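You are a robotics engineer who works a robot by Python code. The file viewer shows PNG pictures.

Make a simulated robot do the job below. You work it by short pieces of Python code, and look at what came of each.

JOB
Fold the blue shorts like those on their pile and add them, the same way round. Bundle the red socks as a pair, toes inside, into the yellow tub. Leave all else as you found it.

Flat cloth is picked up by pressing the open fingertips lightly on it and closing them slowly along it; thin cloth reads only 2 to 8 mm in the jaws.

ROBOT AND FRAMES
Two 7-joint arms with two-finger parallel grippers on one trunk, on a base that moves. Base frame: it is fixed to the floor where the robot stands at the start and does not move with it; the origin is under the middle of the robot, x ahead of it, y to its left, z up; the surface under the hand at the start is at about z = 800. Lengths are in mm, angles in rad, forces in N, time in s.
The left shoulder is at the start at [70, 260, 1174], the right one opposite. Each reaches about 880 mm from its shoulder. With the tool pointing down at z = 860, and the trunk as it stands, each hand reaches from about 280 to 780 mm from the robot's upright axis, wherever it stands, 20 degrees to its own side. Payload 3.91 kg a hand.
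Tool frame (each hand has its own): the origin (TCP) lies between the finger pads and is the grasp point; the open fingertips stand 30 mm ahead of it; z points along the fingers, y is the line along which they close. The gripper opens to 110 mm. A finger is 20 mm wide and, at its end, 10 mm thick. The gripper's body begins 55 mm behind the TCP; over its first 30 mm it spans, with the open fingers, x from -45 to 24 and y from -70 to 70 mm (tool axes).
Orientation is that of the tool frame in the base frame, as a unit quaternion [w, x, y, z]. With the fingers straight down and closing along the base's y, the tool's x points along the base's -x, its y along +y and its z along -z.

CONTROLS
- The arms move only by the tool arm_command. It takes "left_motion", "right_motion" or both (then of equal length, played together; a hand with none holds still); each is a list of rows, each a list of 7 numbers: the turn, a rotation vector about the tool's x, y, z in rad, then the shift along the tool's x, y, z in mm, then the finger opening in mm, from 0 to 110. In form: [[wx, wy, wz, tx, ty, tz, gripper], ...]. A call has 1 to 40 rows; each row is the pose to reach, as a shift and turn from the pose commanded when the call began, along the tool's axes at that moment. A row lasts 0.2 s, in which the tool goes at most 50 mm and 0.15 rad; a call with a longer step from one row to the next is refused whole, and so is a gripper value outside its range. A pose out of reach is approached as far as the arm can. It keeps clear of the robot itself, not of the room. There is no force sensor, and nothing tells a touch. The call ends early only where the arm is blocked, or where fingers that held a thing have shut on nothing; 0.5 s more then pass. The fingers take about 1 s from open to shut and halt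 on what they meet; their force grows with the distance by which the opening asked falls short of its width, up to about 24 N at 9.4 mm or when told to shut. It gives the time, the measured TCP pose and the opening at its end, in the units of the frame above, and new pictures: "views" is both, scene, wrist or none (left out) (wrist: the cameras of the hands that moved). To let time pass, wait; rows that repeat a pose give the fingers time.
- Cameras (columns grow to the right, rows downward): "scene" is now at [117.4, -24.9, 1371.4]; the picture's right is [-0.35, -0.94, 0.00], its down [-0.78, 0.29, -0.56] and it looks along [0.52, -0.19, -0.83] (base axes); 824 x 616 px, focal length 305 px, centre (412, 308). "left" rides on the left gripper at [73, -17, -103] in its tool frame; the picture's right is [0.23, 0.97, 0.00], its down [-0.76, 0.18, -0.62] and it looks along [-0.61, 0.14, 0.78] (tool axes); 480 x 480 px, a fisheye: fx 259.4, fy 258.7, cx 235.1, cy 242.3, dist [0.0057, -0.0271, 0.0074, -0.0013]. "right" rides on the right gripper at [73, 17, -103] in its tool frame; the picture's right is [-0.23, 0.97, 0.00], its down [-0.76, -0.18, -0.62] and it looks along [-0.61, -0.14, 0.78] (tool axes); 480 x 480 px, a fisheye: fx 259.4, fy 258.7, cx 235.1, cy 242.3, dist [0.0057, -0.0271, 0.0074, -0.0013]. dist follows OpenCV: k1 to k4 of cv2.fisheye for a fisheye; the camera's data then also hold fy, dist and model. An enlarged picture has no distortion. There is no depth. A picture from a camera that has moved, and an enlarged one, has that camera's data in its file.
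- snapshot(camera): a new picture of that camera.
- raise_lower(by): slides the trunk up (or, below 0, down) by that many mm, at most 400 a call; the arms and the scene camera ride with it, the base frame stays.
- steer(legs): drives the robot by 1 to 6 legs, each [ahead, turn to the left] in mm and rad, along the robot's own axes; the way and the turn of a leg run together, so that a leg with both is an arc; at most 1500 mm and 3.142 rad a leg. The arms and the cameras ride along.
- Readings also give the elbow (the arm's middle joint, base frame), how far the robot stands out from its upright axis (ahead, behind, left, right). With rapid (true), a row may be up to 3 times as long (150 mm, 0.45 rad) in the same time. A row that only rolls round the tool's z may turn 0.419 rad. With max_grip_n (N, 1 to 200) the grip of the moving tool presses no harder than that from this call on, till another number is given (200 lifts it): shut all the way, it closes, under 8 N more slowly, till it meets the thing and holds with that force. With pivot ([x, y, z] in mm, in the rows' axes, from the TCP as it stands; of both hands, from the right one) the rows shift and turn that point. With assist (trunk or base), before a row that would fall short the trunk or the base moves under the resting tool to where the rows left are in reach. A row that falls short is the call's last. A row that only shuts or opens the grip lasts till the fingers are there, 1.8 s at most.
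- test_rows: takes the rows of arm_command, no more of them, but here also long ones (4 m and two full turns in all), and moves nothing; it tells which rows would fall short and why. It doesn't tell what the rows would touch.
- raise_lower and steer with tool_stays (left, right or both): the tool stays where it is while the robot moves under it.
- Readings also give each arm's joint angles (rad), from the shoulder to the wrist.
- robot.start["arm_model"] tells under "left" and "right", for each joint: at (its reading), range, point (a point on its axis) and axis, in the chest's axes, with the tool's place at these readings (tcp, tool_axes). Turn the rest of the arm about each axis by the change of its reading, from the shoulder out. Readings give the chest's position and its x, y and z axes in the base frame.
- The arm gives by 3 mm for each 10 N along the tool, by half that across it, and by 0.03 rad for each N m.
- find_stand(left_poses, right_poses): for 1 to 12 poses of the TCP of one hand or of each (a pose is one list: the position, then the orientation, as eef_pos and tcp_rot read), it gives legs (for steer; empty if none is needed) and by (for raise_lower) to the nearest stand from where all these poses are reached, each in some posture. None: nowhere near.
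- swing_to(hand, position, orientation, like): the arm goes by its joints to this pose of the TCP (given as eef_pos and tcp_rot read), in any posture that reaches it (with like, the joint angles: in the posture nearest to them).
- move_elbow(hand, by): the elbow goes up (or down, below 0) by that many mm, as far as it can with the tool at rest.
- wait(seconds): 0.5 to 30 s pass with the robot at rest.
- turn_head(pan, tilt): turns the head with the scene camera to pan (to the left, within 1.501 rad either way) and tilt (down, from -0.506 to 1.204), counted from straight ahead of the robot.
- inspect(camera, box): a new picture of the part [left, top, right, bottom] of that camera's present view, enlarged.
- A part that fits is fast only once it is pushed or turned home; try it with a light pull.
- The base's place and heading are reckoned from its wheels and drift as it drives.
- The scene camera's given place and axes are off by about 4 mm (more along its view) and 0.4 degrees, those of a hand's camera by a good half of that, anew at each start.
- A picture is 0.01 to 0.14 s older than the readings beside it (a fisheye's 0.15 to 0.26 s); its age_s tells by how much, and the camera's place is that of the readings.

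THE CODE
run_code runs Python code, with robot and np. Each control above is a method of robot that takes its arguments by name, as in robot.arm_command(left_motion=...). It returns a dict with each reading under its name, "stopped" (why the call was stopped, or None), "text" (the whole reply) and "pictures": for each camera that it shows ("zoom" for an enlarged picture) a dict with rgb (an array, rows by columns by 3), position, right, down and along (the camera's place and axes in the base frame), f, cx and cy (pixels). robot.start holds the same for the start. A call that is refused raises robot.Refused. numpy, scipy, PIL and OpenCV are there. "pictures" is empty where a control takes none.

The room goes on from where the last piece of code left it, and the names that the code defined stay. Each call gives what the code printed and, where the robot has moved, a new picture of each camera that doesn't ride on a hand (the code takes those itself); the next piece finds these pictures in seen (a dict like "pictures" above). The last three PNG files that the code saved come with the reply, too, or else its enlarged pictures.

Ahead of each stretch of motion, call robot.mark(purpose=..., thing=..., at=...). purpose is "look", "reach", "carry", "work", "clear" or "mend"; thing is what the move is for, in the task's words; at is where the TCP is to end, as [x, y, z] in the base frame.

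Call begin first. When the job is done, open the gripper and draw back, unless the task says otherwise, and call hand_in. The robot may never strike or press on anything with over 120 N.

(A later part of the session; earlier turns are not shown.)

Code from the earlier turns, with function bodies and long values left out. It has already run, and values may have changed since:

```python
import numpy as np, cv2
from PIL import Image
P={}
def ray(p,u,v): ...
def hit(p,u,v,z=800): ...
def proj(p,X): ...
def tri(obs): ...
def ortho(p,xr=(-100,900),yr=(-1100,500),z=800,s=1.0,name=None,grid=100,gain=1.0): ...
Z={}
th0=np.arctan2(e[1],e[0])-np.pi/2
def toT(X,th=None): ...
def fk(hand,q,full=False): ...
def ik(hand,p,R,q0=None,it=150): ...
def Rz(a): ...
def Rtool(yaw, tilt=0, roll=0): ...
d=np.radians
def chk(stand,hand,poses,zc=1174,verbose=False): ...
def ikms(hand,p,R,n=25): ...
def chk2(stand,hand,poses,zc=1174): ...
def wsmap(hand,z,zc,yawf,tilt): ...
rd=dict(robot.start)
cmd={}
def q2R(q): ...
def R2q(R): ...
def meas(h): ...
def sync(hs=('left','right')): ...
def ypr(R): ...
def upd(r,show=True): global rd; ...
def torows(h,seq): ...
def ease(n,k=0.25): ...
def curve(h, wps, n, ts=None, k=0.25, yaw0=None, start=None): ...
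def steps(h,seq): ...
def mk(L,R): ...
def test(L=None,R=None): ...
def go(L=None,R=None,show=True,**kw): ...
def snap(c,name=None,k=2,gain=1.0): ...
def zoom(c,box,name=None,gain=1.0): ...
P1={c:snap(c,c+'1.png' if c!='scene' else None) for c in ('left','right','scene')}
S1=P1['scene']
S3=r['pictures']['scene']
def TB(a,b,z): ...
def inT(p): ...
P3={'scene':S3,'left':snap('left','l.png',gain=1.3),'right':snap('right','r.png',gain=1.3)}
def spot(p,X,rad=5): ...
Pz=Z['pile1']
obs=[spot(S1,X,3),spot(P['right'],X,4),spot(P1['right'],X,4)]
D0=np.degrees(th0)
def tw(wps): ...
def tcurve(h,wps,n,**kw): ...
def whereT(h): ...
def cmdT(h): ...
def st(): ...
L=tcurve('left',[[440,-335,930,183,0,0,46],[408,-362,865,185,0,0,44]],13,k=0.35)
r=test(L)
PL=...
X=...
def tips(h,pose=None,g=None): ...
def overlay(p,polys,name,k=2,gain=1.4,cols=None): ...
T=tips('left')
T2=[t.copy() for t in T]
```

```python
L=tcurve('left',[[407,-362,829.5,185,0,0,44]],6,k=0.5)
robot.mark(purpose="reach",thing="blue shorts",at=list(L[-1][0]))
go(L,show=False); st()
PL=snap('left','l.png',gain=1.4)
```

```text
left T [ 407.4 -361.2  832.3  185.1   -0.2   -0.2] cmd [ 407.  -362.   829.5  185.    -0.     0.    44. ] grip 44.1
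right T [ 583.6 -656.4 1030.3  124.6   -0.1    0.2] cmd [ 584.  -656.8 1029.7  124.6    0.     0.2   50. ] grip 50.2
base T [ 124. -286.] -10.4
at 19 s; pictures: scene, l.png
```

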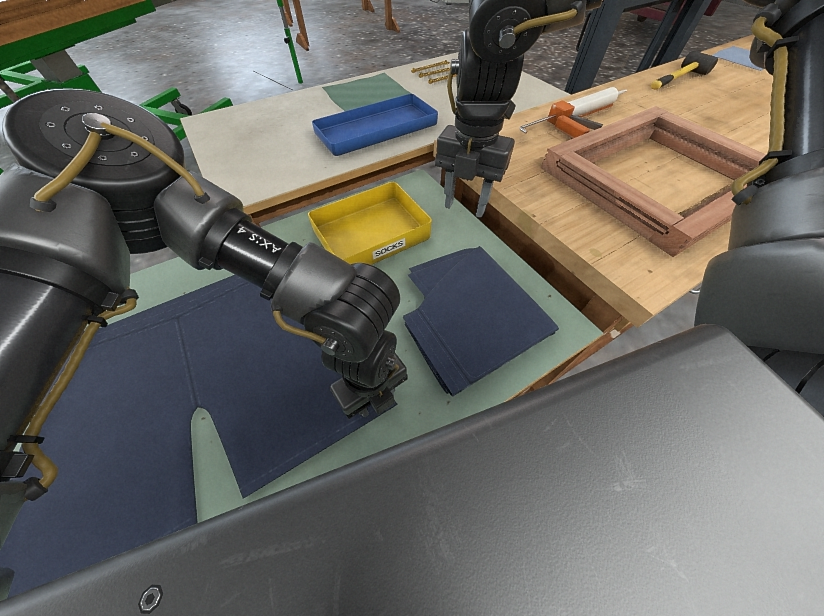

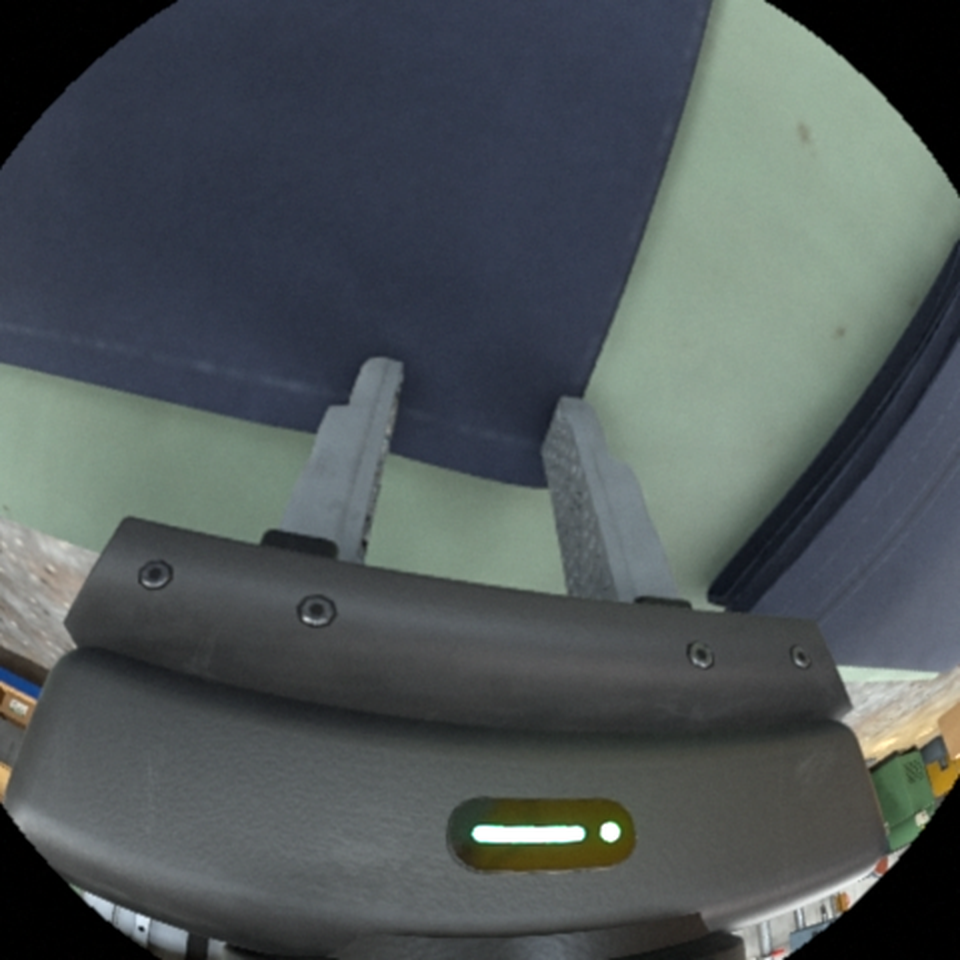

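```python
def pinch(h,g0,keep=0.0,dg=5,gend=12,dz=0):
    # keep: +1 holds the finger on tool +y still, -1 the other one
    p,R,_=cmd[h]; seq=[]; gs=list(np.arange(g0-dg,gend-0.1,-dg))
    for g in gs: seq.append((p+R[:,1]*keep*(g0-g)/2+np.array([0,0,dz]),R,g))
    e=p+R[:,1]*keep*(g0-6)/2+np.array([0,0,dz])
    seq+=[(e,R,0),(e,R,0)]
    return seq
print(Rz(-th0)@cmd['left'][1][:,1])
L=pinch('left',44,keep=-1,dz=0.5)
print([(toT(s[0]).round(),s[2]) for s in L])
robot.mark(purpose="reach",thing="blue shorts",at=list(L[-1][0]))
go(L,show=False); st()
PL=snap('left','l.png',gain=1.5)
```

```text
[ 0.09 -1.    0.  ]
[(array([ 407., -360.]), np.float64(39.0)), (array([ 407., -357.]), np.float64(34.0)), (array([ 406., -355.]), np.float64(29.0)), (array([ 406., -352.]), np.float64(24.0)), (array([ 406., -350.]), np.float64(19.0)), (array([ 406., -347.]), np.float64(14.0)), (array([ 405., -343.]), 0), (array([ 405., -343.]), 0)]
left T [ 405.1 -343.9  832.4  184.9   -0.2    0.1] cmd [ 405.3 -343.1  830.   185.    -0.     0.     0. ] grip 7.2
right T [ 583.6 -656.7 1029.9  124.6   -0.1    0.2] cmd [ 584.  -656.8 1029.7  124.6    0.     0.2   50. ] grip 50.2
base T [ 124. -286.] -10.4
at 21 s; pictures: scene, l.png
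```

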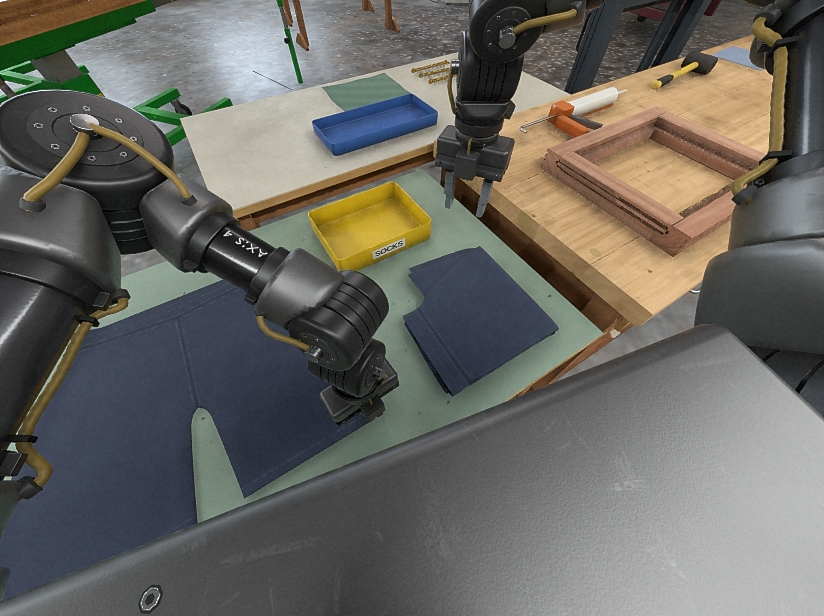

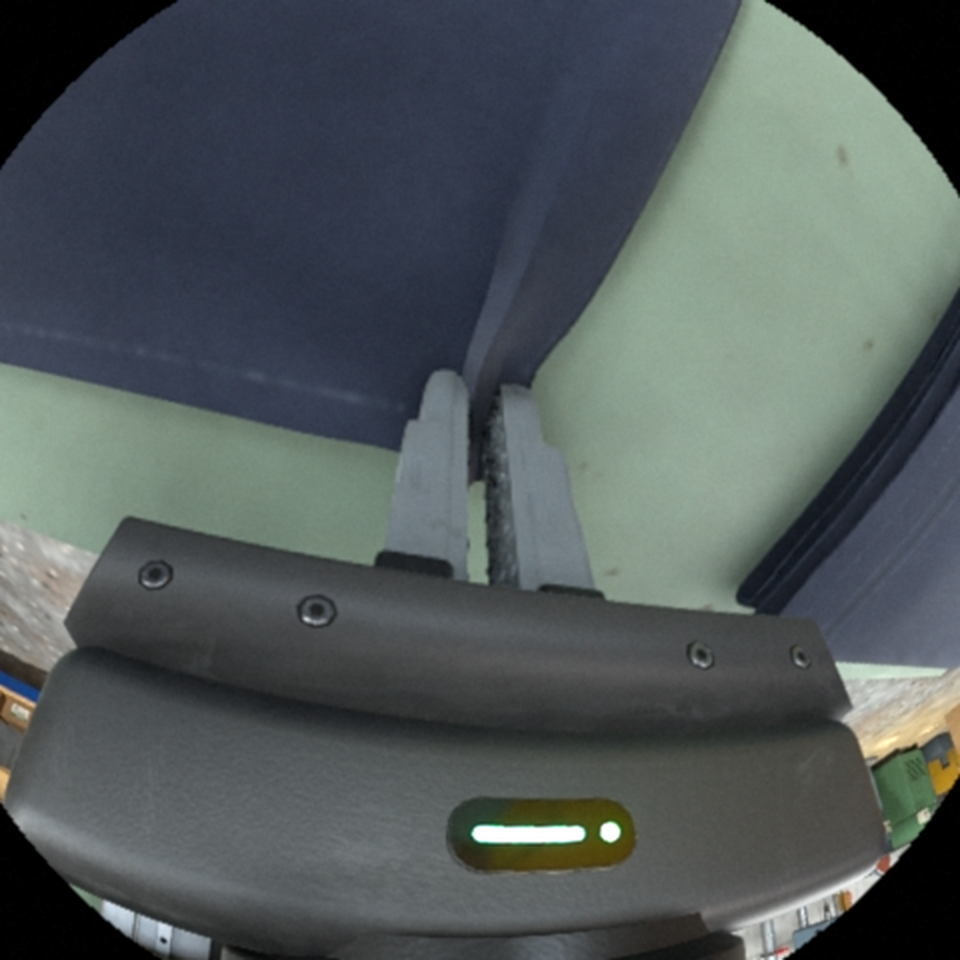

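```python
def rob2T(x,y,ph=None):
    b=toT(rd['robot x, y, heading']); ph=rd['robot x, y, heading'][2]-th0 if ph is None else ph
    return b+Rz(ph)[:2,:2]@np.array([x,y])
stand=(124,-286,d(38))
def chk3(stand,hand,poses,q=None,zc=1174):
    a0,b0,ph=stand; q=rd[hand+'_joint angles'] if q is None else q
    for w in poses:
        p=Rz(-ph)@np.array([w[0]-a0,w[1]-b0,w[2]-zc]); R=Rz(-ph)@Rtool(*d(w[3:6]))
        q,e1,e2=ik(hand,p,R,q); print('  ',hand,w[:6],p[:2].round(),round(e1+100*e2),q.round(2),fk(hand,q,True)[2][3].round())
chk3(stand,'left',[[460,-165,985,185,0,12],[420,-60,1040,182,0,15],[408,100,960,178,0,25],[405,190,845,176,0,35]])
chk3(stand,'right',[[843,-240,960,180,-10,0],[843,-240,832,180,-10,0],[843,-70,950,180,-25,0],[843,75,842,180,-35,0],[843,75,842,180,-40,10]])
ra,rb=rob2T(590,-400); ph=np.degrees(rd['robot x, y, heading'][2]-th0)
L=tcurve('left',[[412,-320,880,185,0,0,0],[435,-250,950,185,0,5,0],[460,-168,985,185,0,12,0]],14,k=0.3)
R=tcurve('right',[[ra,rb,980,142+ph,-10,0,44]],14,k=0.4)
r=test(L,R)
```

```text
left [460, -165, 985, 185, 0, 12] [ 339. -112.] 0 [ 1.99 -0.18 -1.76  1.89 -0.97  0.31  0.01] [408. 162. 142.]
   left [420, -60, 1040, 182, 0, 15] [372.  -4.] 0 [ 2.06  0.16 -1.74  2.07 -0.98  0.44 -0.17] [406. 292. 174.]
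   left [408, 100, 960, 178, 0, 25] [461. 129.] 0 [ 1.89  0.5  -1.98  1.87 -0.95  0.53 -0.81] [403. 415.  97.]
   left [405, 190, 845, 176, 0, 35] [514. 202.] 0 [ 1.66  0.5  -2.17  1.43 -0.87  0.75 -1.28] [414. 420.  15.]
   right [843, -240, 960, 180, -10, 0] [ 595. -406.] 0 [ 2.09  0.64 -2.43  1.56 -1.04  0.24 -0.05] [ 356. -468.  137.]
   right [843, -240, 832, 180, -10, 0] [ 595. -406.] 0 [ 1.82  0.62 -2.44  1.48 -0.86  0.09 -0.04] [ 386. -463.   57.]
   right [843, -70, 950, 180, -25, 0] [ 700. -272.] 0 [ 1.92  0.22 -2.36  1.25 -1.05  0.11  0.13] [ 428. -322.  109.]
   right [843, 75, 842, 180, -35, 0] [ 789. -158.] 20 [ 1.39 -0.3  -2.53  0.1  -1.02  0.25 -0.15] [ 415. -130.  -89.]
   right [843, 75, 842, 180, -40, 10] [ 789. -158.] 51 [ 1.38 -0.35 -2.53  0.1  -1.16  0.13 -0.13] [ 408. -115.  -92.]
left max step (np.float64(23.8), 0.028)
right max step (np.float64(14.7), 0.021)
left hand would fall short: row 9, 10, 11, 12, 13, 14 (row 9: joint 3, 4 at its end (1 is at the shoulder); short by 22.0 mm and 0.035 rad; the last pose is in reach with the trunk moved by -200.0 mm; with assist the robot looks for a place from which the rows are in reach)
at 21 s; pictures: scene
```

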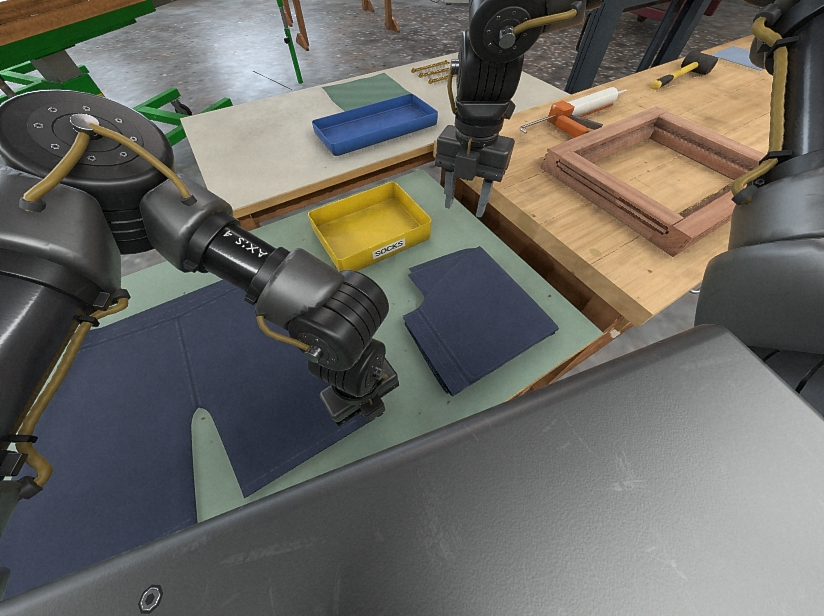

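```python
ra,rb=rob2T(640,-260); ph=np.degrees(rd['robot x, y, heading'][2]-th0)
L=tcurve('left',[[412,-325,875,185,0,0,0],[440,-280,925,185,0,4,0]],10,k=0.4)
R=tcurve('right',[[ra,rb,1000,163+ph,-15,0,44]],10,k=0.4)
r=test(L,R)
chk3((124,-286,d(17)),'left',[[440,-280,925,185,0,4],[455,-190,960,185,0,8],[420,-70,1040,182,0,10]])
chk3((124,-286,d(17)),'right',[[843,-240,900,180,-18,0],[843,-240,832,180,-18,0],[843,-130,940,180,-28,0]])
if 'every row is in reach' in r['text']:
    robot.mark(purpose="work",thing="blue shorts",at=list(L[-1][0]))
    go(L,R,show=False); st()
    PL=snap('left','l.png',gain=1.5)
```

```text
left max step (np.float64(16.7), 0.019)
right max step (np.float64(17.7), 0.078)
every row is in reach
   left [440, -280, 925, 185, 0, 4] [304. -87.] 0 [ 1.92 -0.29 -1.82  2.02 -1.05  0.12  0.53] [405. 124. 114.]
   left [455, -190, 960, 185, 0, 8] [345.  -5.] 0 [ 1.96  0.02 -1.82  2.2  -1.02  0.13  0.4 ] [424. 239. 137.]
   left [420, -70, 1040, 182, 0, 10] [346. 120.] 0 [ 2.14  0.46 -1.76  2.43 -1.04  0.35  0.23] [370. 400. 185.]
   right [843, -240, 900, 180, -18, 0] [ 701. -166.] 0 [ 1.83  0.07 -2.37  1.15 -0.89  0.23 -0.11] [ 442. -265.   76.]
   right [843, -240, 832, 180, -18, 0] [ 701. -166.] 0 [ 1.7   0.05 -2.4   1.06 -0.82  0.17 -0.12] [ 448. -257.   26.]
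   right [843, -130, 940, 180, -28, 0] [733. -61.] 0 [ 1.82 -0.21 -2.38  0.88 -0.96  0.23 -0.06] [ 430. -162.   68.]
left T [ 439.6 -279.9  924.6  184.8    0.1    3.6] cmd [ 440. -280.  925.  185.   -0.    4.    0.] grip 6.8
right T [ 706.8 -657.3 1000.   152.8  -15.1    0.3] cmd [ 706.7 -657.  1000.   152.6  -15.     0.    44. ] grip 44.1
base T [ 124. -286.] -10.4
at 24 s; pictures: scene, l.png
```

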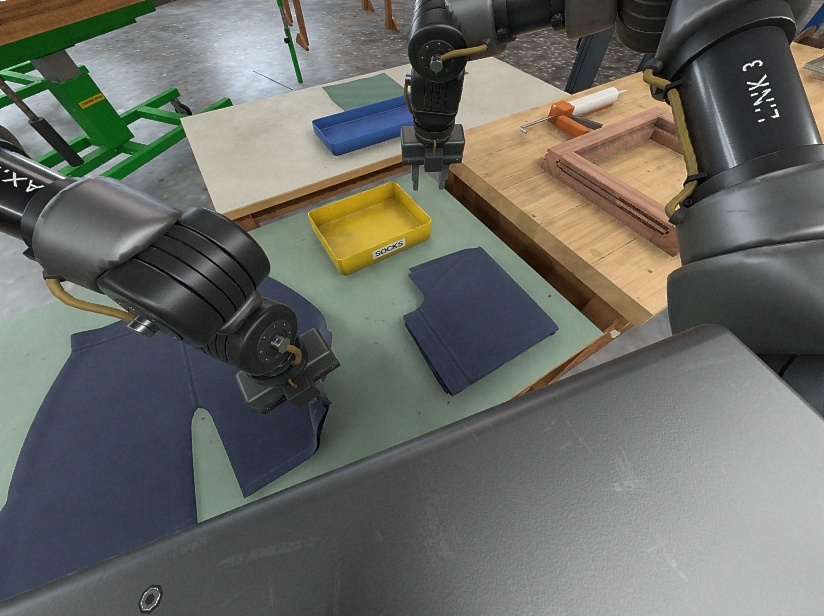

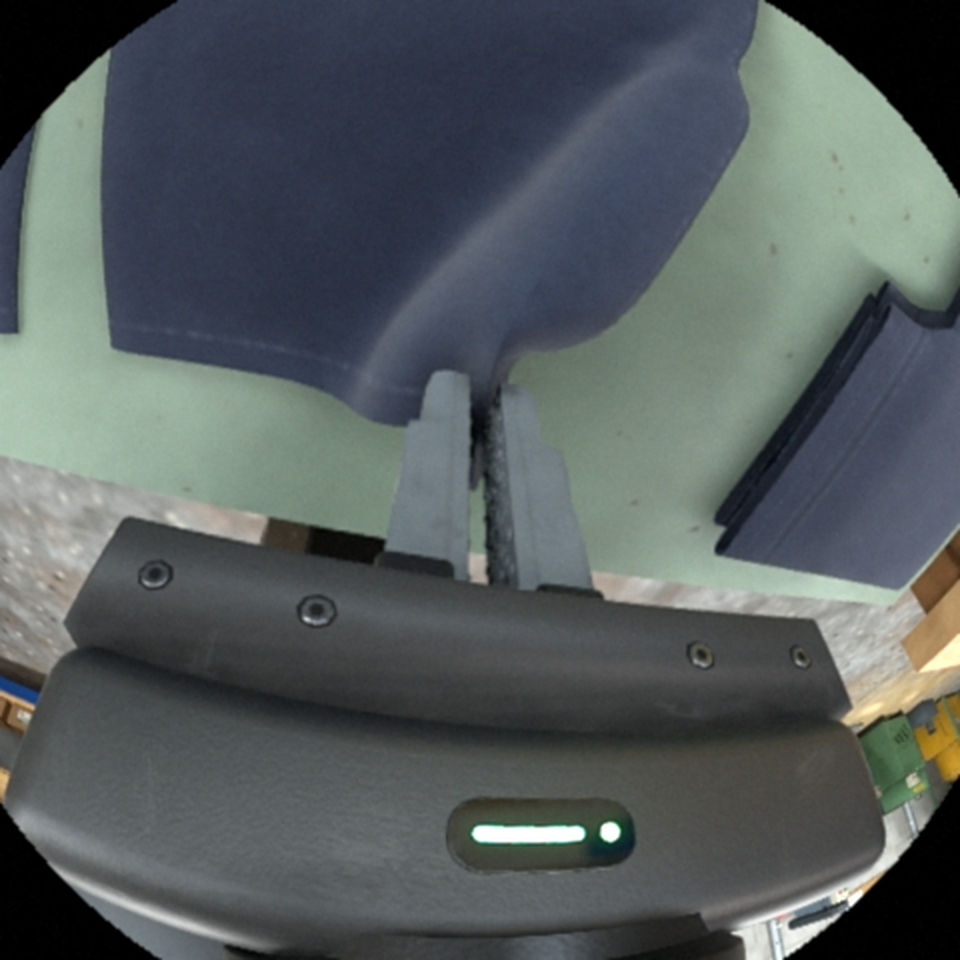

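```python
robot.mark(purpose="reach",thing="blue shorts",at=list(TB(822,-347,1000)))
r=robot.steer(legs=[[0,float(d(27.4))]],tool_stays='left'); upd(r,False); sync(); upd(r); st()
S4=r['pictures']['scene']
PR=snap('right','r.png',gain=1.4)
ortho(inT(S4),xr=(250,1000),yr=(-600,400),z=804,s=1.2,name='o.png',gain=1.3);
```

```text
t 28.3 stopped None base [-13.2, -314.0, -0.14] chest z 1174.0
  left [ 280.2 -439.5  924.5] ypr [159.7   0.1   3.9] grip 6.8 err [0. 0. 0.] q [1.927, -0.286, -1.833, 2.021, -1.04, 0.122, 0.524] elbow [408.0, -246.0, 1290.0]
  right [ 588.1 -657.2  999.6] ypr [155.  -14.9   0.2] grip 44.1 err [0. 0. 0.] q [2.046, 0.389, -2.21, 1.497, -1.107, 0.211, -0.194] elbow [330.0, -745.0, 1322.0]
left T [ 440.2 -279.2  924.5  184.8    0.1    3.9] cmd [ 440.2 -279.2  924.5  184.8    0.1    3.9    0. ] grip 6.8
right T [ 811.3 -345.7  999.6  180.1  -14.9    0.2] cmd [ 811.3 -345.7  999.6  180.1  -14.9    0.2   44. ] grip 44.1
base T [ 121.2 -290. ] 17.1
at 28 s; pictures: scene, r.png, o.png
```

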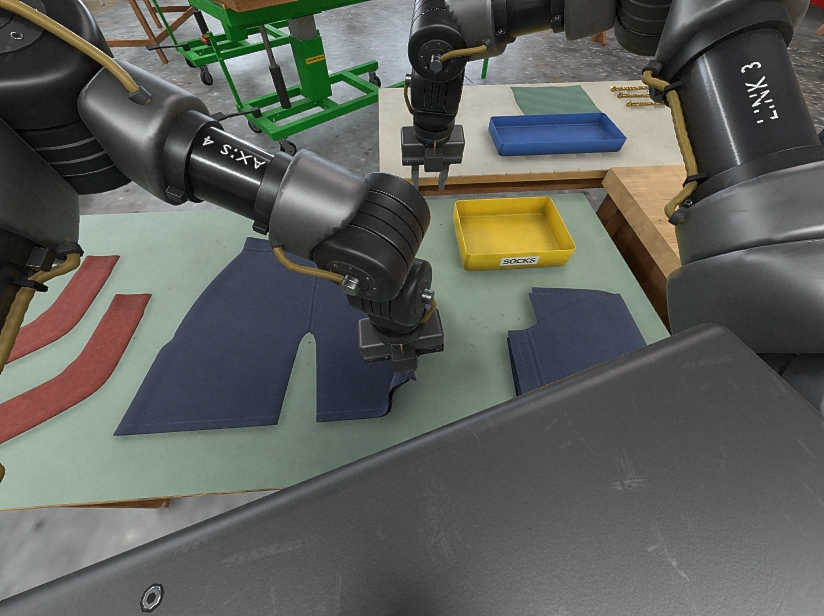

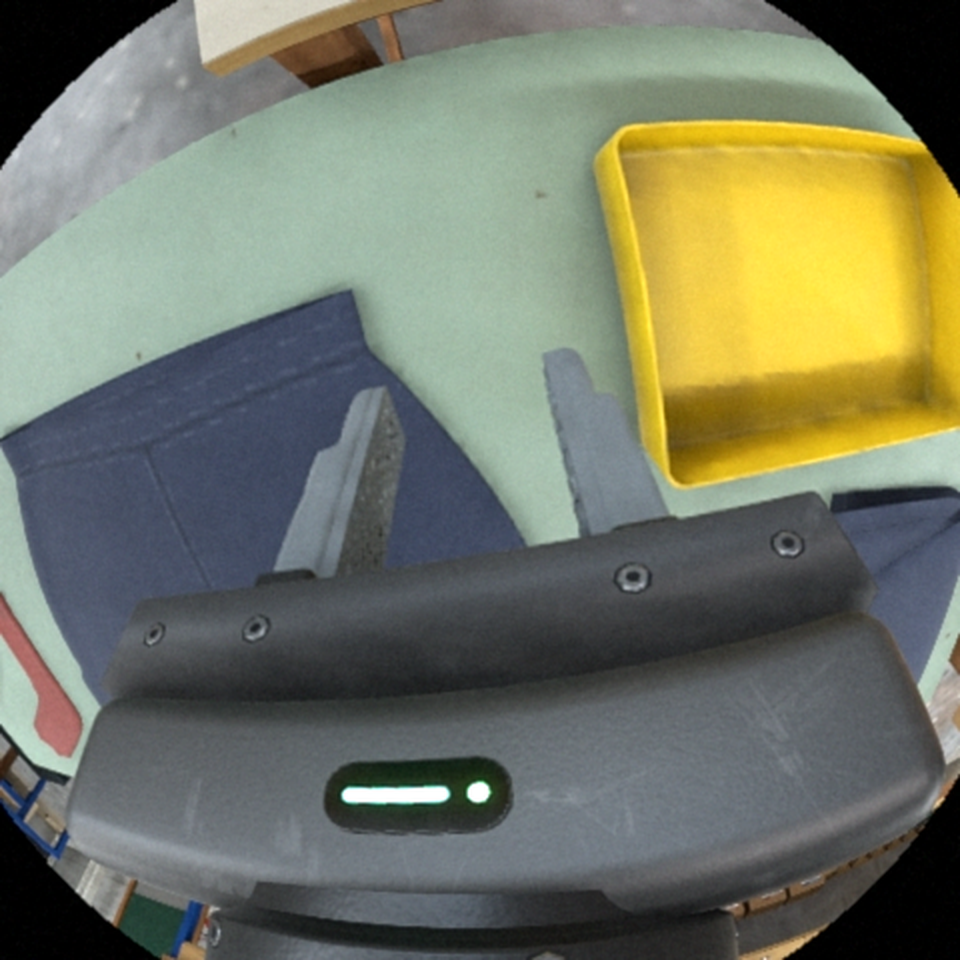

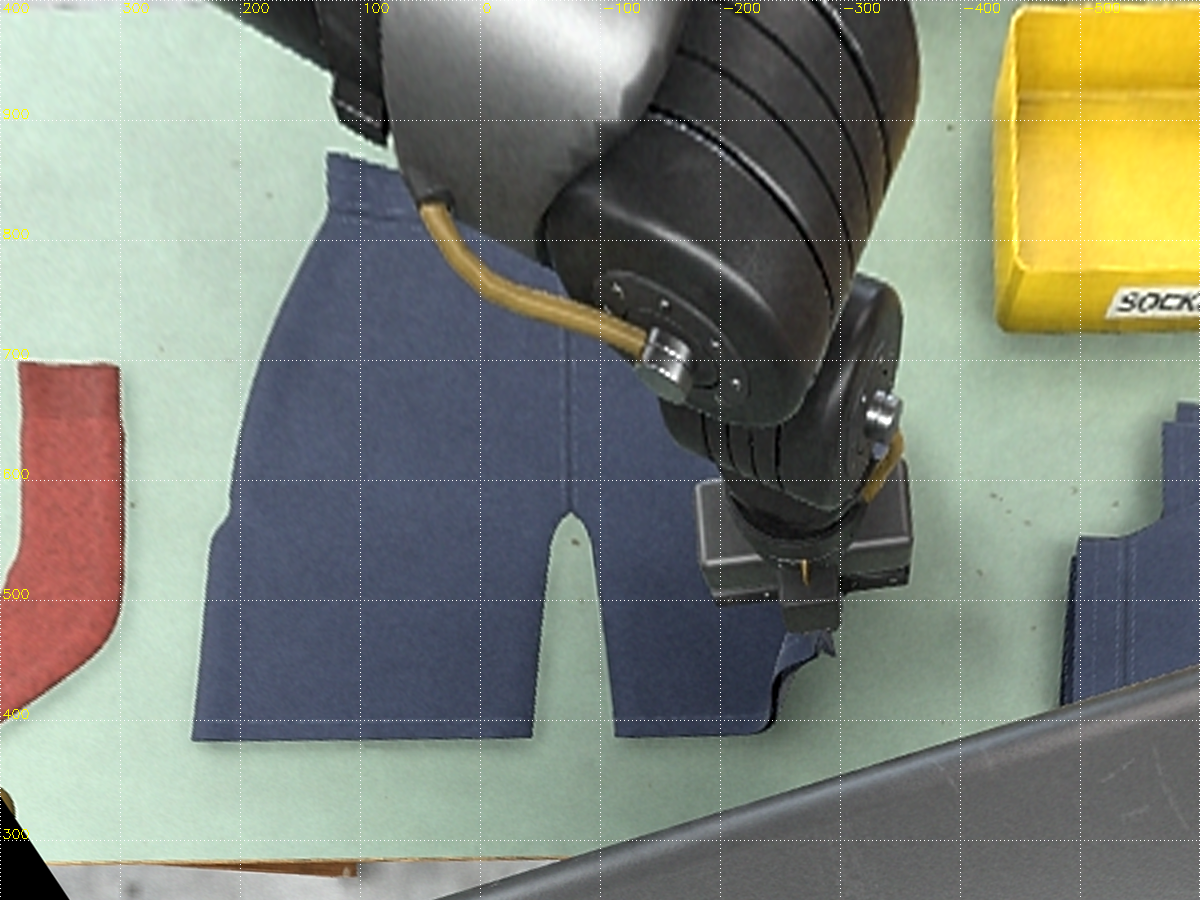

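```python
for z in (804,810): print(z,[toT(hit(PR,u/2,v/2,z)) for u,v in [(352,290),(367,345),(148,447),(2,440)]])
L=tcurve('left',[[452,-215,950,185,0,7,0]],10,k=0.4)
R=tcurve('right',[[830,-265,930,180,-15,0,44],[835,-240,865,180,-15,0,44]],10,k=0.4)
r=test(L,R)
if 'every row is in reach' in r['text']:
    robot.mark(purpose="reach",thing="blue shorts",at=list(R[-1][0]))
    go(L,R,show=False); st()
    PR=snap('right')
    def landing(h,z=804):
        T=tips(h); T2=[t.copy() for t in T]
        for t in T2: t[:,2]+=z-t[:,2].min()
        return T+T2
    overlay(PR,landing('right'),'r.png')
    PL=snap('left','l.png',gain=1.5)
```

```text
804 [array([ 863.59, -273.39]), array([ 827.57, -273.64]), array([802.11, -78.32]), array([858.29, 122.33])]
810 [array([ 863.43, -275.09]), array([ 828.1 , -275.34]), array([803.12, -83.75]), array([858.23, 113.08])]
left max step (np.float64(9.8), 0.008)
right max step (np.float64(25.0), 0.001)
every row is in reach
left T [ 452.1 -215.4  950.3  184.8    0.1    6.7] cmd [ 452. -215.  950.  185.   -0.    7.    0.] grip 6.8
right T [ 834.8 -240.   865.4  180.1  -14.9    0.2] cmd [ 835. -240.  865.  180.  -15.    0.   44.] grip 44.1
base T [ 121.2 -290. ] 17.1
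at 31 s; pictures: scene, r.png, l.png
```

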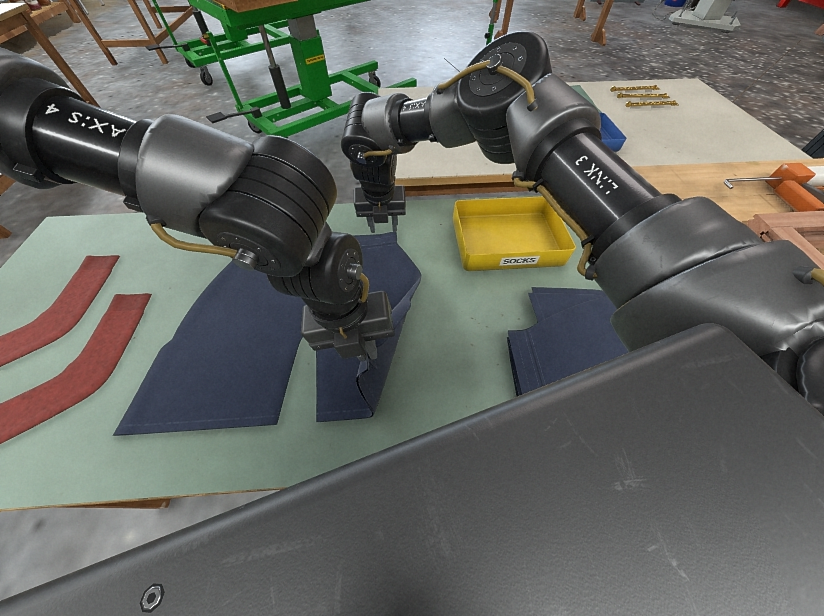

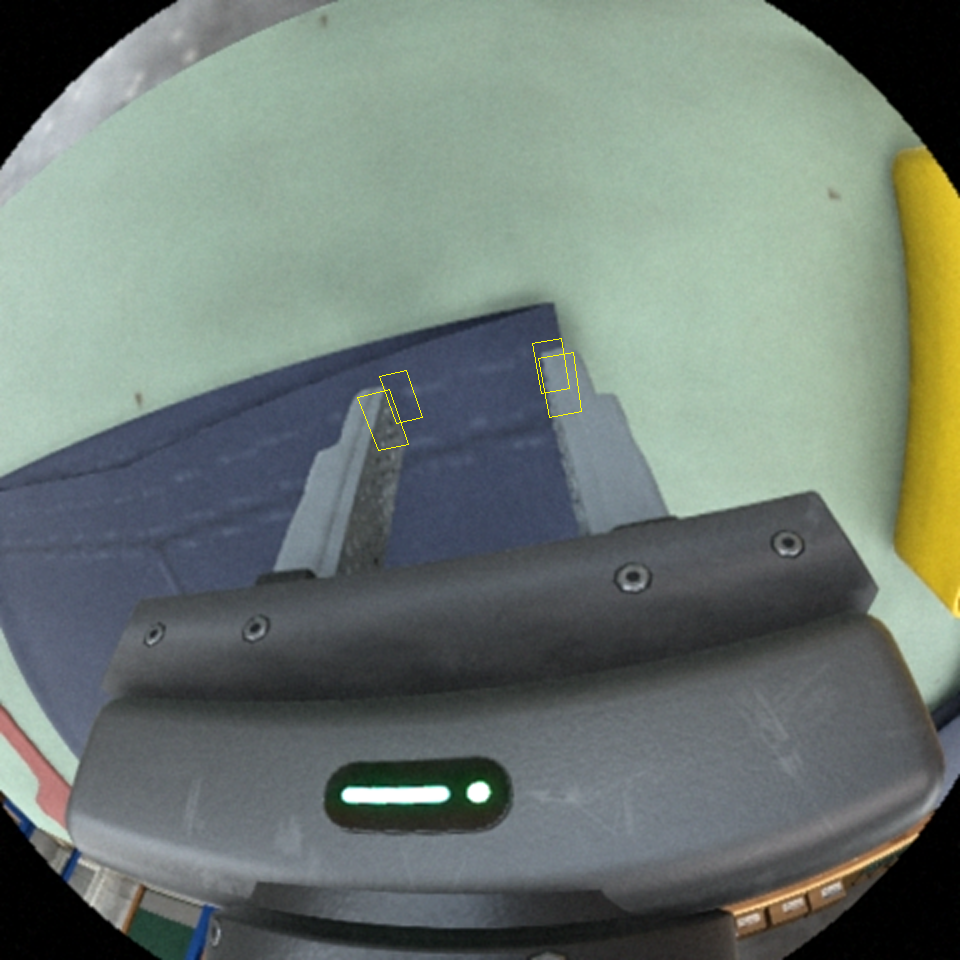

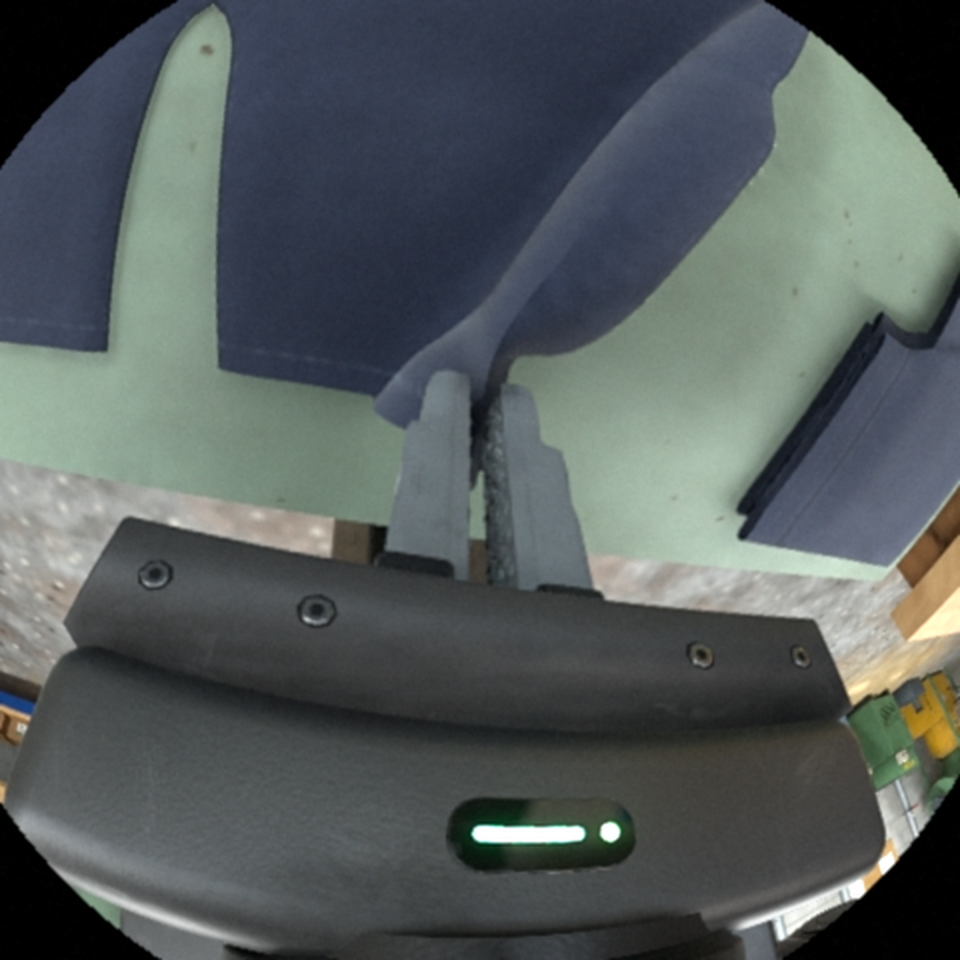

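```python
R=tcurve('right',[[837,-241,830.8,180,-10,0,44]],6,k=0.5)
r=test(None,R)
if 'every row is in reach' in r['text']:
    robot.mark(purpose="reach",thing="blue shorts",at=list(R[-1][0]))
    go(None,R,show=False); st()
    snap('right','r0.png',gain=1.4)
    if whereT('right')[2]>832.0:
        R=pinch('right',44,keep=-1,dz=0.3)
        go(None,R,show=False); st()
        PR=snap('right','r.png',gain=1.4)
```

```text
right max step (np.float64(8.6), 0.022)
every row is in reach
left T [ 451.4 -215.9  950.5  184.8   -0.     6.7] cmd [ 452. -215.  950.  185.   -0.    7.    0.] grip 6.8
right T [ 836.8 -240.9  834.2  180.   -10.1   -0.1] cmd [ 837.  -241.   830.8  180.   -10.     0.    44. ] grip 44.1
base T [ 121.2 -290. ] 17.1
left T [ 451.4 -215.7  950.4  184.8   -0.     6.7] cmd [ 452. -215.  950.  185.   -0.    7.    0.] grip 6.8
right T [ 836.9 -223.5  834.3  180.   -10.2   -0.2] cmd [ 837.  -222.   831.1  180.   -10.     0.     0. ] grip 6.8
base T [ 121.2 -290. ] 17.1
at 34 s; pictures: scene, r0.png, r.png
```

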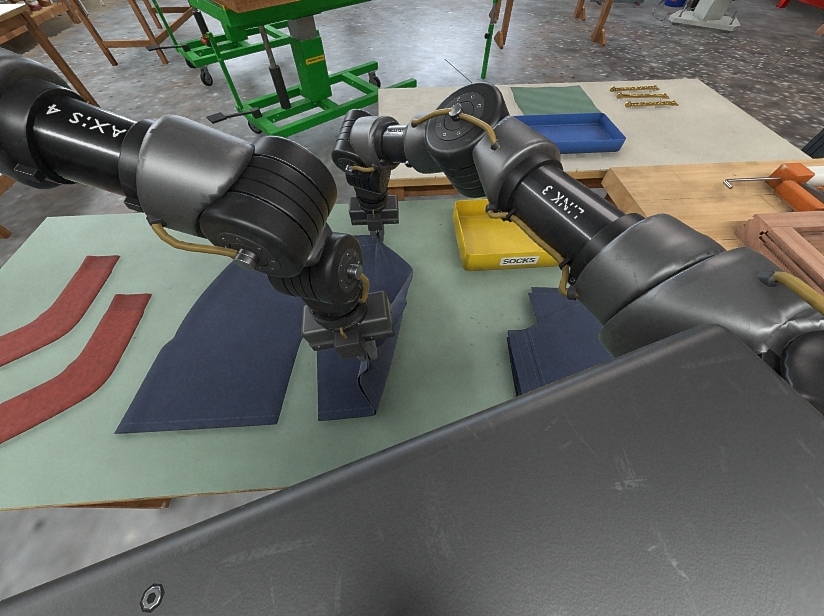

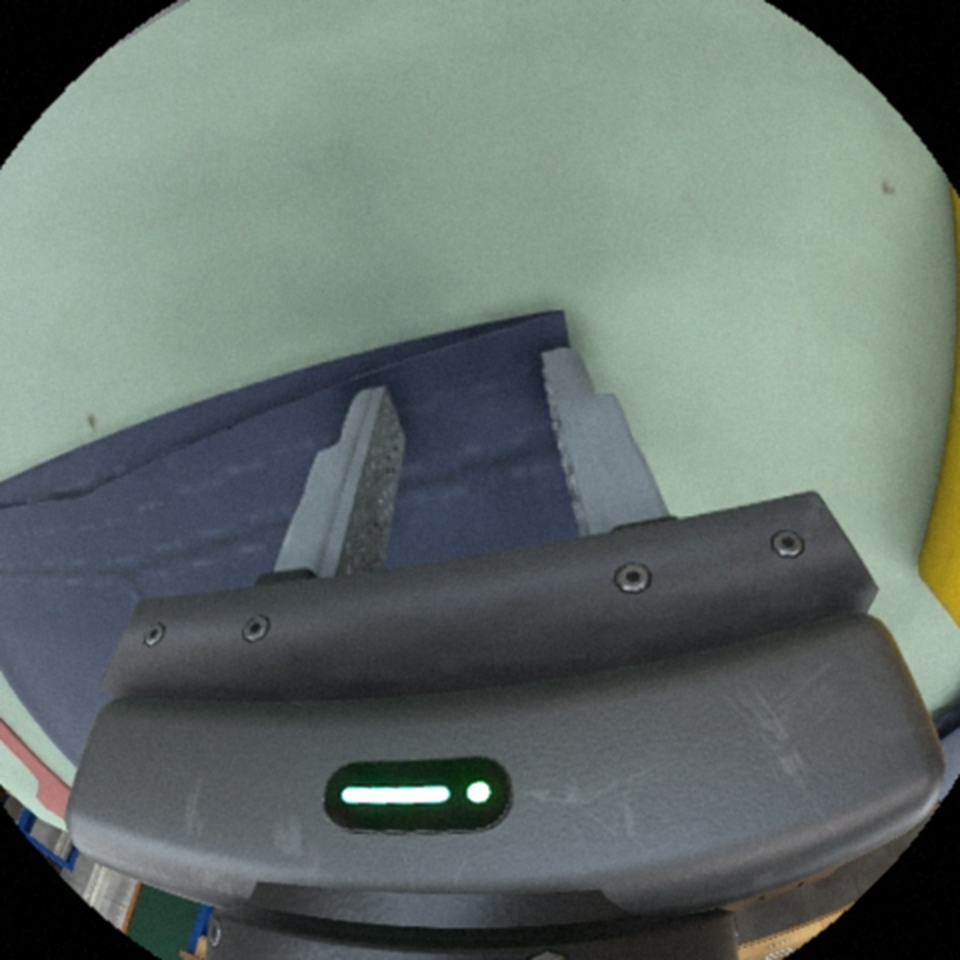

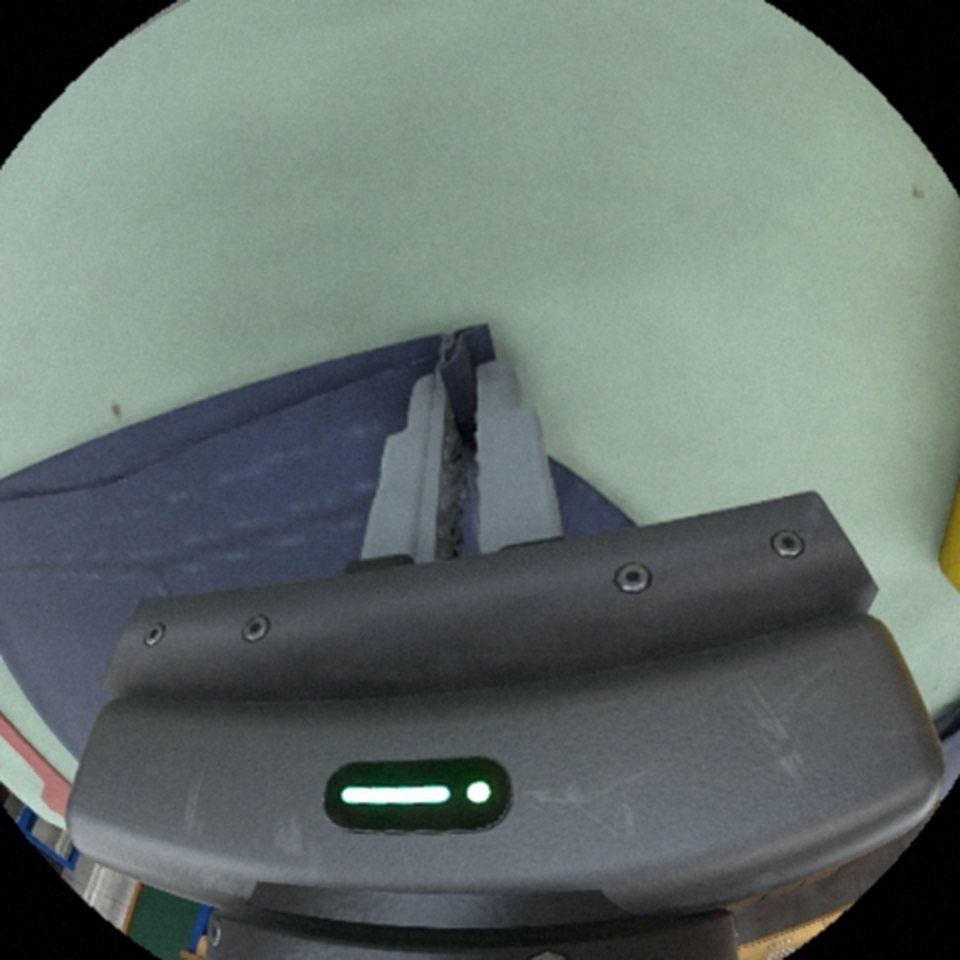

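```python
chk3((121,-290,d(50)),'left',[[428,-80,1040,182,0,12],[412,60,985,180,0,25],[405,195,845,176,0,35]])
chk3((121,-290,d(50)),'right',[[835,-100,940,180,-22,0],[832,0,920,180,-28,5],[832,75,842,180,-30,10],[832,130,845,180,-32,0]])
L=tcurve('left',[[445,-165,995,184,0,9,0],[430,-80,1040,182,0,12,0]],12,k=0.4,ts=[0.5,1])
R=tcurve('right',[[837,-185,890,180,-15,0,0],[834,-110,940,180,-24,0,0]],12,k=0.4,ts=[0.5,1])
r=test(L,R)
if 'every row is in reach' in r['text']:
    robot.mark(purpose="work",thing="blue shorts",at=list(L[-1][0]))
    go(L,R,show=False); st()
    snap('right','r.png',gain=1.4,k=1.5); snap('left','l.png',gain=1.4,k=1.5)
```

```text
left [428, -80, 1040, 182, 0, 12] [ 358. -100.] 0 [ 2.09 -0.13 -1.74  1.81 -0.99  0.52 -0.32] [394. 179. 181.]
   left [412, 60, 985, 180, 0, 25] [455.   2.] 0 [ 1.92  0.16 -1.94  1.69 -0.9   0.64 -0.77] [429. 292. 119.]
   left [405, 195, 845, 176, 0, 35] [554.  94.] 0 [ 1.66  0.11 -2.31  1.08 -0.81  1.   -1.36] [449. 278.  11.]
   right [835, -100, 940, 180, -22, 0] [ 604. -425.] 0 [ 1.88  0.71 -2.09  1.56 -1.31 -0.14  0.13] [ 364. -486.   79.]
   right [832, 0, 920, 180, -28, 5] [ 679. -358.] 0 [ 1.77  0.35 -2.14  1.14 -1.32 -0.11  0.12] [ 430. -367.   55.]
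   right [832, 75, 842, 180, -30, 10] [ 737. -310.] 11 [ 1.42 -0.12 -2.53  0.16 -1.23  0.33 -0.15] [ 436. -197.  -79.]
   right [832, 130, 845, 180, -32, 0] [ 779. -275.] 13 [ 1.42 -0.15 -2.53  0.13 -1.06  0.32 -0.09] [ 433. -187.  -82.]
left max step (np.float64(21.6), 0.014)
right max step (np.float64(20.1), 0.035)
every row is in reach
left T [ 429.8  -80.1 1040.3  182.     0.    11.8] cmd [ 430.  -80. 1040.  182.   -0.   12.    0.] grip 6.8
right T [ 833.2 -110.1  940.1  180.1  -24.     0.2] cmd [ 834. -110.  940.  180.  -24.    0.    0.] grip 6.8
base T [ 121.2 -290. ] 17.1
at 37 s; pictures: scene, r.png, l.png
```

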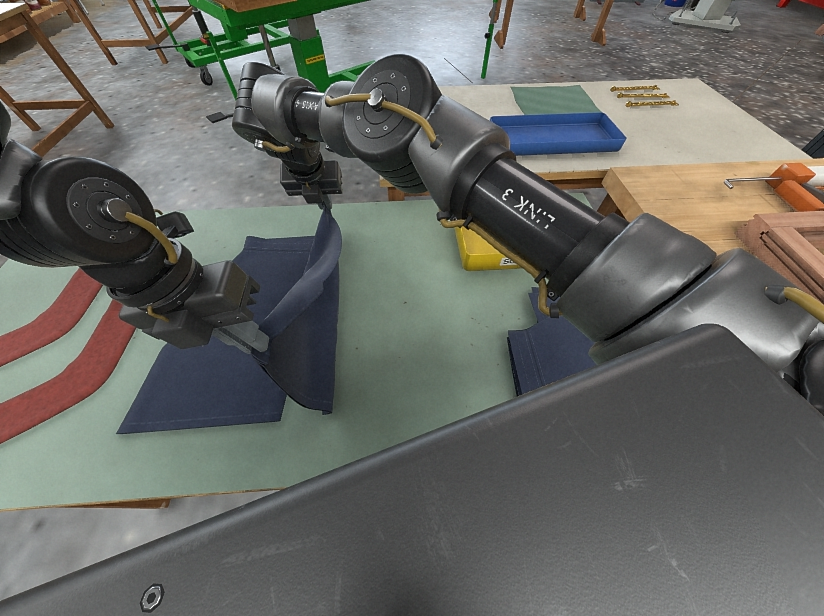

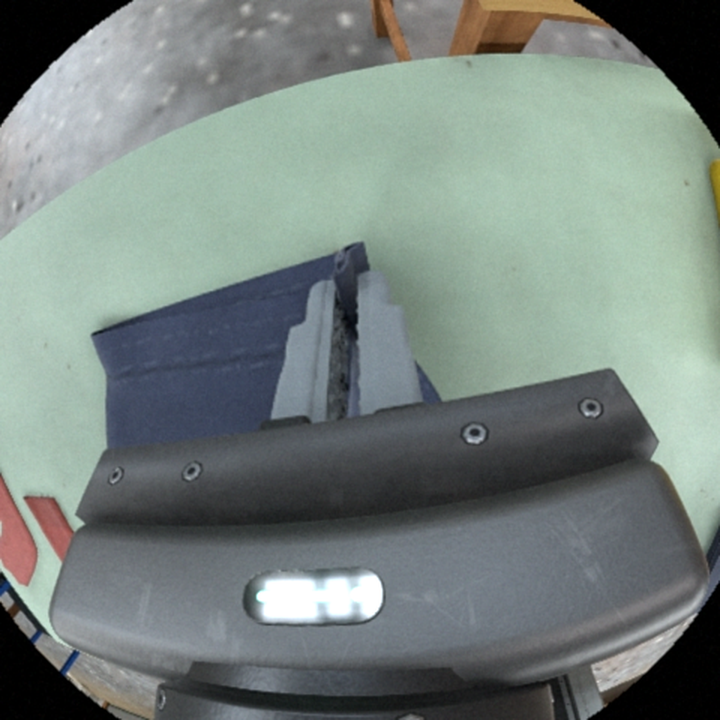

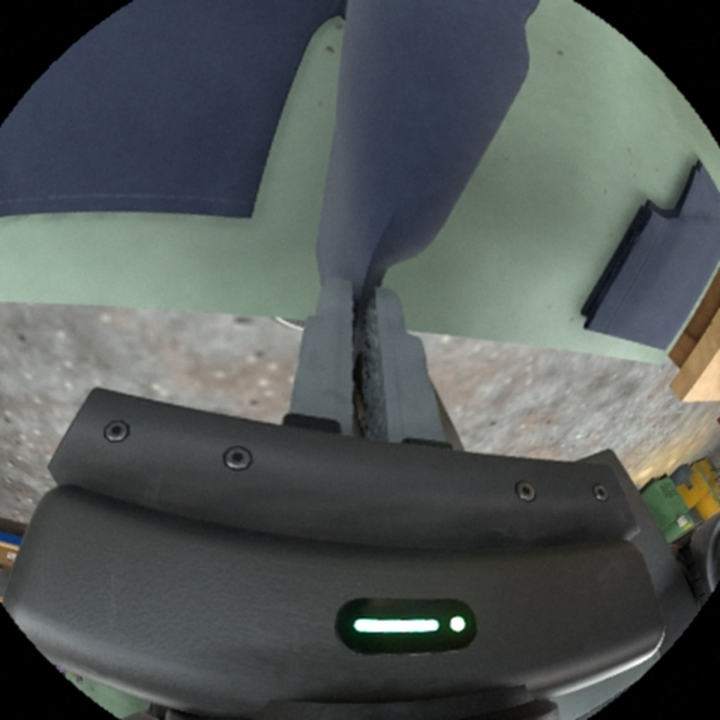

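```python
for dphi,fw in [(33,0),(33,30),(36,25),(38,15),(30,45)]:
    ph=17.1+dphi; mid=d(17.1+dphi/2); s=(121.2+fw*np.cos(mid),-290+fw*np.sin(mid),d(ph)); print(np.round(s[:2]),ph)
    chk3(s,'left',[[430,-80,1040,182,0,12],[405,195,845,176,0,35],[405,260,845,176,0,20]])
    chk3(s,'right',[[834,-110,940,180,-24,0],[830,0,920,180,-30,0],[826,80,842,180,-35,5],[826,130,845,180,-35,0]])
```

```text
[ 121. -290.] 50.1
   left [430, -80, 1040, 182, 0, 12] [ 359. -102.] 0 [ 2.09 -0.14 -1.73  1.8  -1.    0.52 -0.33] [394. 177. 179.]
   left [405, 195, 845, 176, 0, 35] [554.  93.] 0 [ 1.65  0.1  -2.3   1.07 -0.82  1.   -1.36] [449. 277.  11.]
   left [405, 260, 845, 176, 0, 20] [604. 135.] 0 [ 1.71  0.08 -2.4   1.03 -0.82  0.86 -1.4 ] [448. 271.  30.]
   right [834, -110, 940, 180, -24, 0] [ 595. -431.] 0 [ 1.88  0.74 -2.08  1.62 -1.33 -0.2   0.16] [ 358. -495.   77.]
   right [830, 0, 920, 180, -30, 0] [ 677. -358.] 0 [ 1.77  0.43 -2.1   1.28 -1.28 -0.22  0.16] [ 421. -393.   56.]
   right [826, 80, 842, 180, -35, 5] [ 736. -303.] 0 [ 1.51  0.02 -2.23  0.55 -1.2  -0.09 -0.02] [ 447. -245.  -40.]
   right [826, 130, 845, 180, -35, 0] [ 774. -271.] 6 [ 1.45 -0.13 -2.53  0.25 -1.05  0.23 -0.01] [ 436. -192.  -71.]
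[ 146. -273.] 50.1
   left [430, -80, 1040, 182, 0, 12] [330. -94.] 0 [ 2.1  -0.12 -1.69  1.91 -0.98  0.48 -0.23] [393. 183. 183.]
   left [405, 195, 845, 176, 0, 35] [525. 102.] 0 [ 1.66  0.2  -2.23  1.25 -0.83  0.87 -1.32] [446. 310.  16.]
   left [405, 260, 845, 176, 0, 20] [575. 144.] 0 [ 1.73  0.18 -2.32  1.22 -0.84  0.73 -1.36] [445. 304.  40.]
   right [834, -110, 940, 180, -24, 0] [ 567. -423.] 0 [ 1.9   0.78 -2.07  1.77 -1.37 -0.23  0.27] [ 348. -506.   79.]
   right [830, 0, 920, 180, -30, 0] [ 648. -349.] 0 [ 1.79  0.47 -2.08  1.44 -1.33 -0.26  0.28] [ 415. -406.   62.]
   right [826, 80, 842, 180, -35, 5] [ 707. -295.] 0 [ 1.57  0.11 -2.18  0.85 -1.26 -0.21  0.15] [ 449. -278.  -18.]
   right [826, 130, 845, 180, -35, 0] [ 746. -263.] 0 [ 1.53  0.01 -2.2   0.61 -1.16 -0.13  0.03] [ 447. -238.  -33.]
[ 142. -276.] 53.1
   left [430, -80, 1040, 182, 0, 12] [ 330. -113.] 0 [ 2.1  -0.18 -1.7   1.84 -0.98  0.51 -0.29] [388. 163. 182.]
   left [405, 195, 845, 176, 0, 35] [534.  72.] 0 [ 1.66  0.09 -2.28  1.14 -0.81  0.96 -1.34] [449. 270.  14.]
   left [405, 260, 845, 176, 0, 20] [586. 111.] 0 [ 1.72  0.06 -2.37  1.11 -0.82  0.81 -1.38] [448. 263.  35.]
   right [834, -110, 940, 180, -24, 0] [ 548. -454.] 0 [ 1.91  0.86 -2.08  1.8  -1.39 -0.24  0.27] [ 328. -528.   76.]
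   right [830, 0, 920, 180, -30, 0] [ 634. -385.] 0 [ 1.8   0.55 -2.09  1.49 -1.34 -0.27  0.3 ] [ 402. -433.   62.]
   right [826, 80, 842, 180, -35, 5] [ 695. -334.] 0 [ 1.58  0.2  -2.17  0.94 -1.27 -0.23  0.19] [ 446. -311.  -13.]
   right [826, 130, 845, 180, -35, 0] [ 735. -304.] 0 [ 1.55  0.11 -2.18  0.73 -1.17 -0.18  0.08] [ 448. -276.  -24.]
[ 133. -281.] 55.1
   left [430, -80, 1040, 182, 0, 12] [ 335. -128.] 0 [ 2.1  -0.22 -1.71  1.77 -0.98  0.54 -0.35] [384. 148. 181.]
   left [405, 195, 845, 176, 0, 35] [546.  50.] 0 [ 1.65 -0.01 -2.33  1.02 -0.79  1.05 -1.36] [448. 234.   9.]
   left [405, 260, 845, 176, 0, 20] [599.  87.] 0 [ 1.7  -0.03 -2.43  0.98 -0.79  0.91 -1.39] [447. 228.  26.]
   right [834, -110, 940, 180, -24, 0] [ 541. -477.] 0 [ 1.92  0.9  -2.09  1.79 -1.39 -0.25  0.25] [ 315. -540.   74.]
   right [830, 0, 920, 180, -30, 0] [ 629. -411.] 0 [ 1.81  0.59 -2.1   1.48 -1.33 -0.28  0.28] [ 393. -449.   62.]
   right [826, 80, 842, 180, -35, 5] [ 693. -361.] 0 [ 1.58  0.25 -2.18  0.94 -1.26 -0.23  0.18] [ 443. -328.  -12.]
   right [826, 130, 845, 180, -35, 0] [ 734. -333.] 0 [ 1.56  0.16 -2.19  0.74 -1.16 -0.18  0.07] [ 447. -294.  -23.]
[ 159. -266.] 47.1
   left [430, -80, 1040, 182, 0, 12] [321. -72.] 0 [ 2.09 -0.07 -1.68  2.02 -0.98  0.44 -0.13] [396. 203. 185.]
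   left [405, 195, 845, 176, 0, 35] [505. 134.] 0 [ 1.66  0.33 -2.17  1.41 -0.85  0.77 -1.29] [436. 359.  17.]
   left [405, 260, 845, 176, 0, 20] [553. 178.] 0 [ 1.74  0.31 -2.27  1.38 -0.88  0.62 -1.33] [435. 354.  43.]
   right [834, -110, 940, 180, -24, 0] [ 574. -388.] 0 [ 1.88  0.71 -2.05  1.78 -1.37 -0.22  0.29] [ 365. -485.   81.]
   right [830, 0, 920, 180, -30, 0] [ 651. -310.] 0 [ 1.78  0.4  -2.07  1.44 -1.34 -0.26  0.3 ] [ 424. -381.   62.]
   right [826, 80, 842, 180, -35, 5] [ 707. -253.] 0 [ 1.57  0.04 -2.18  0.84 -1.27 -0.21  0.16] [ 449. -251.  -19.]
   right [826, 130, 845, 180, -35, 0] [ 744. -219.] 0 [ 1.53 -0.07 -2.2   0.59 -1.16 -0.13  0.03] [ 444. -210.  -35.]
at 37 s; pictures: none, as the robot has not moved
```

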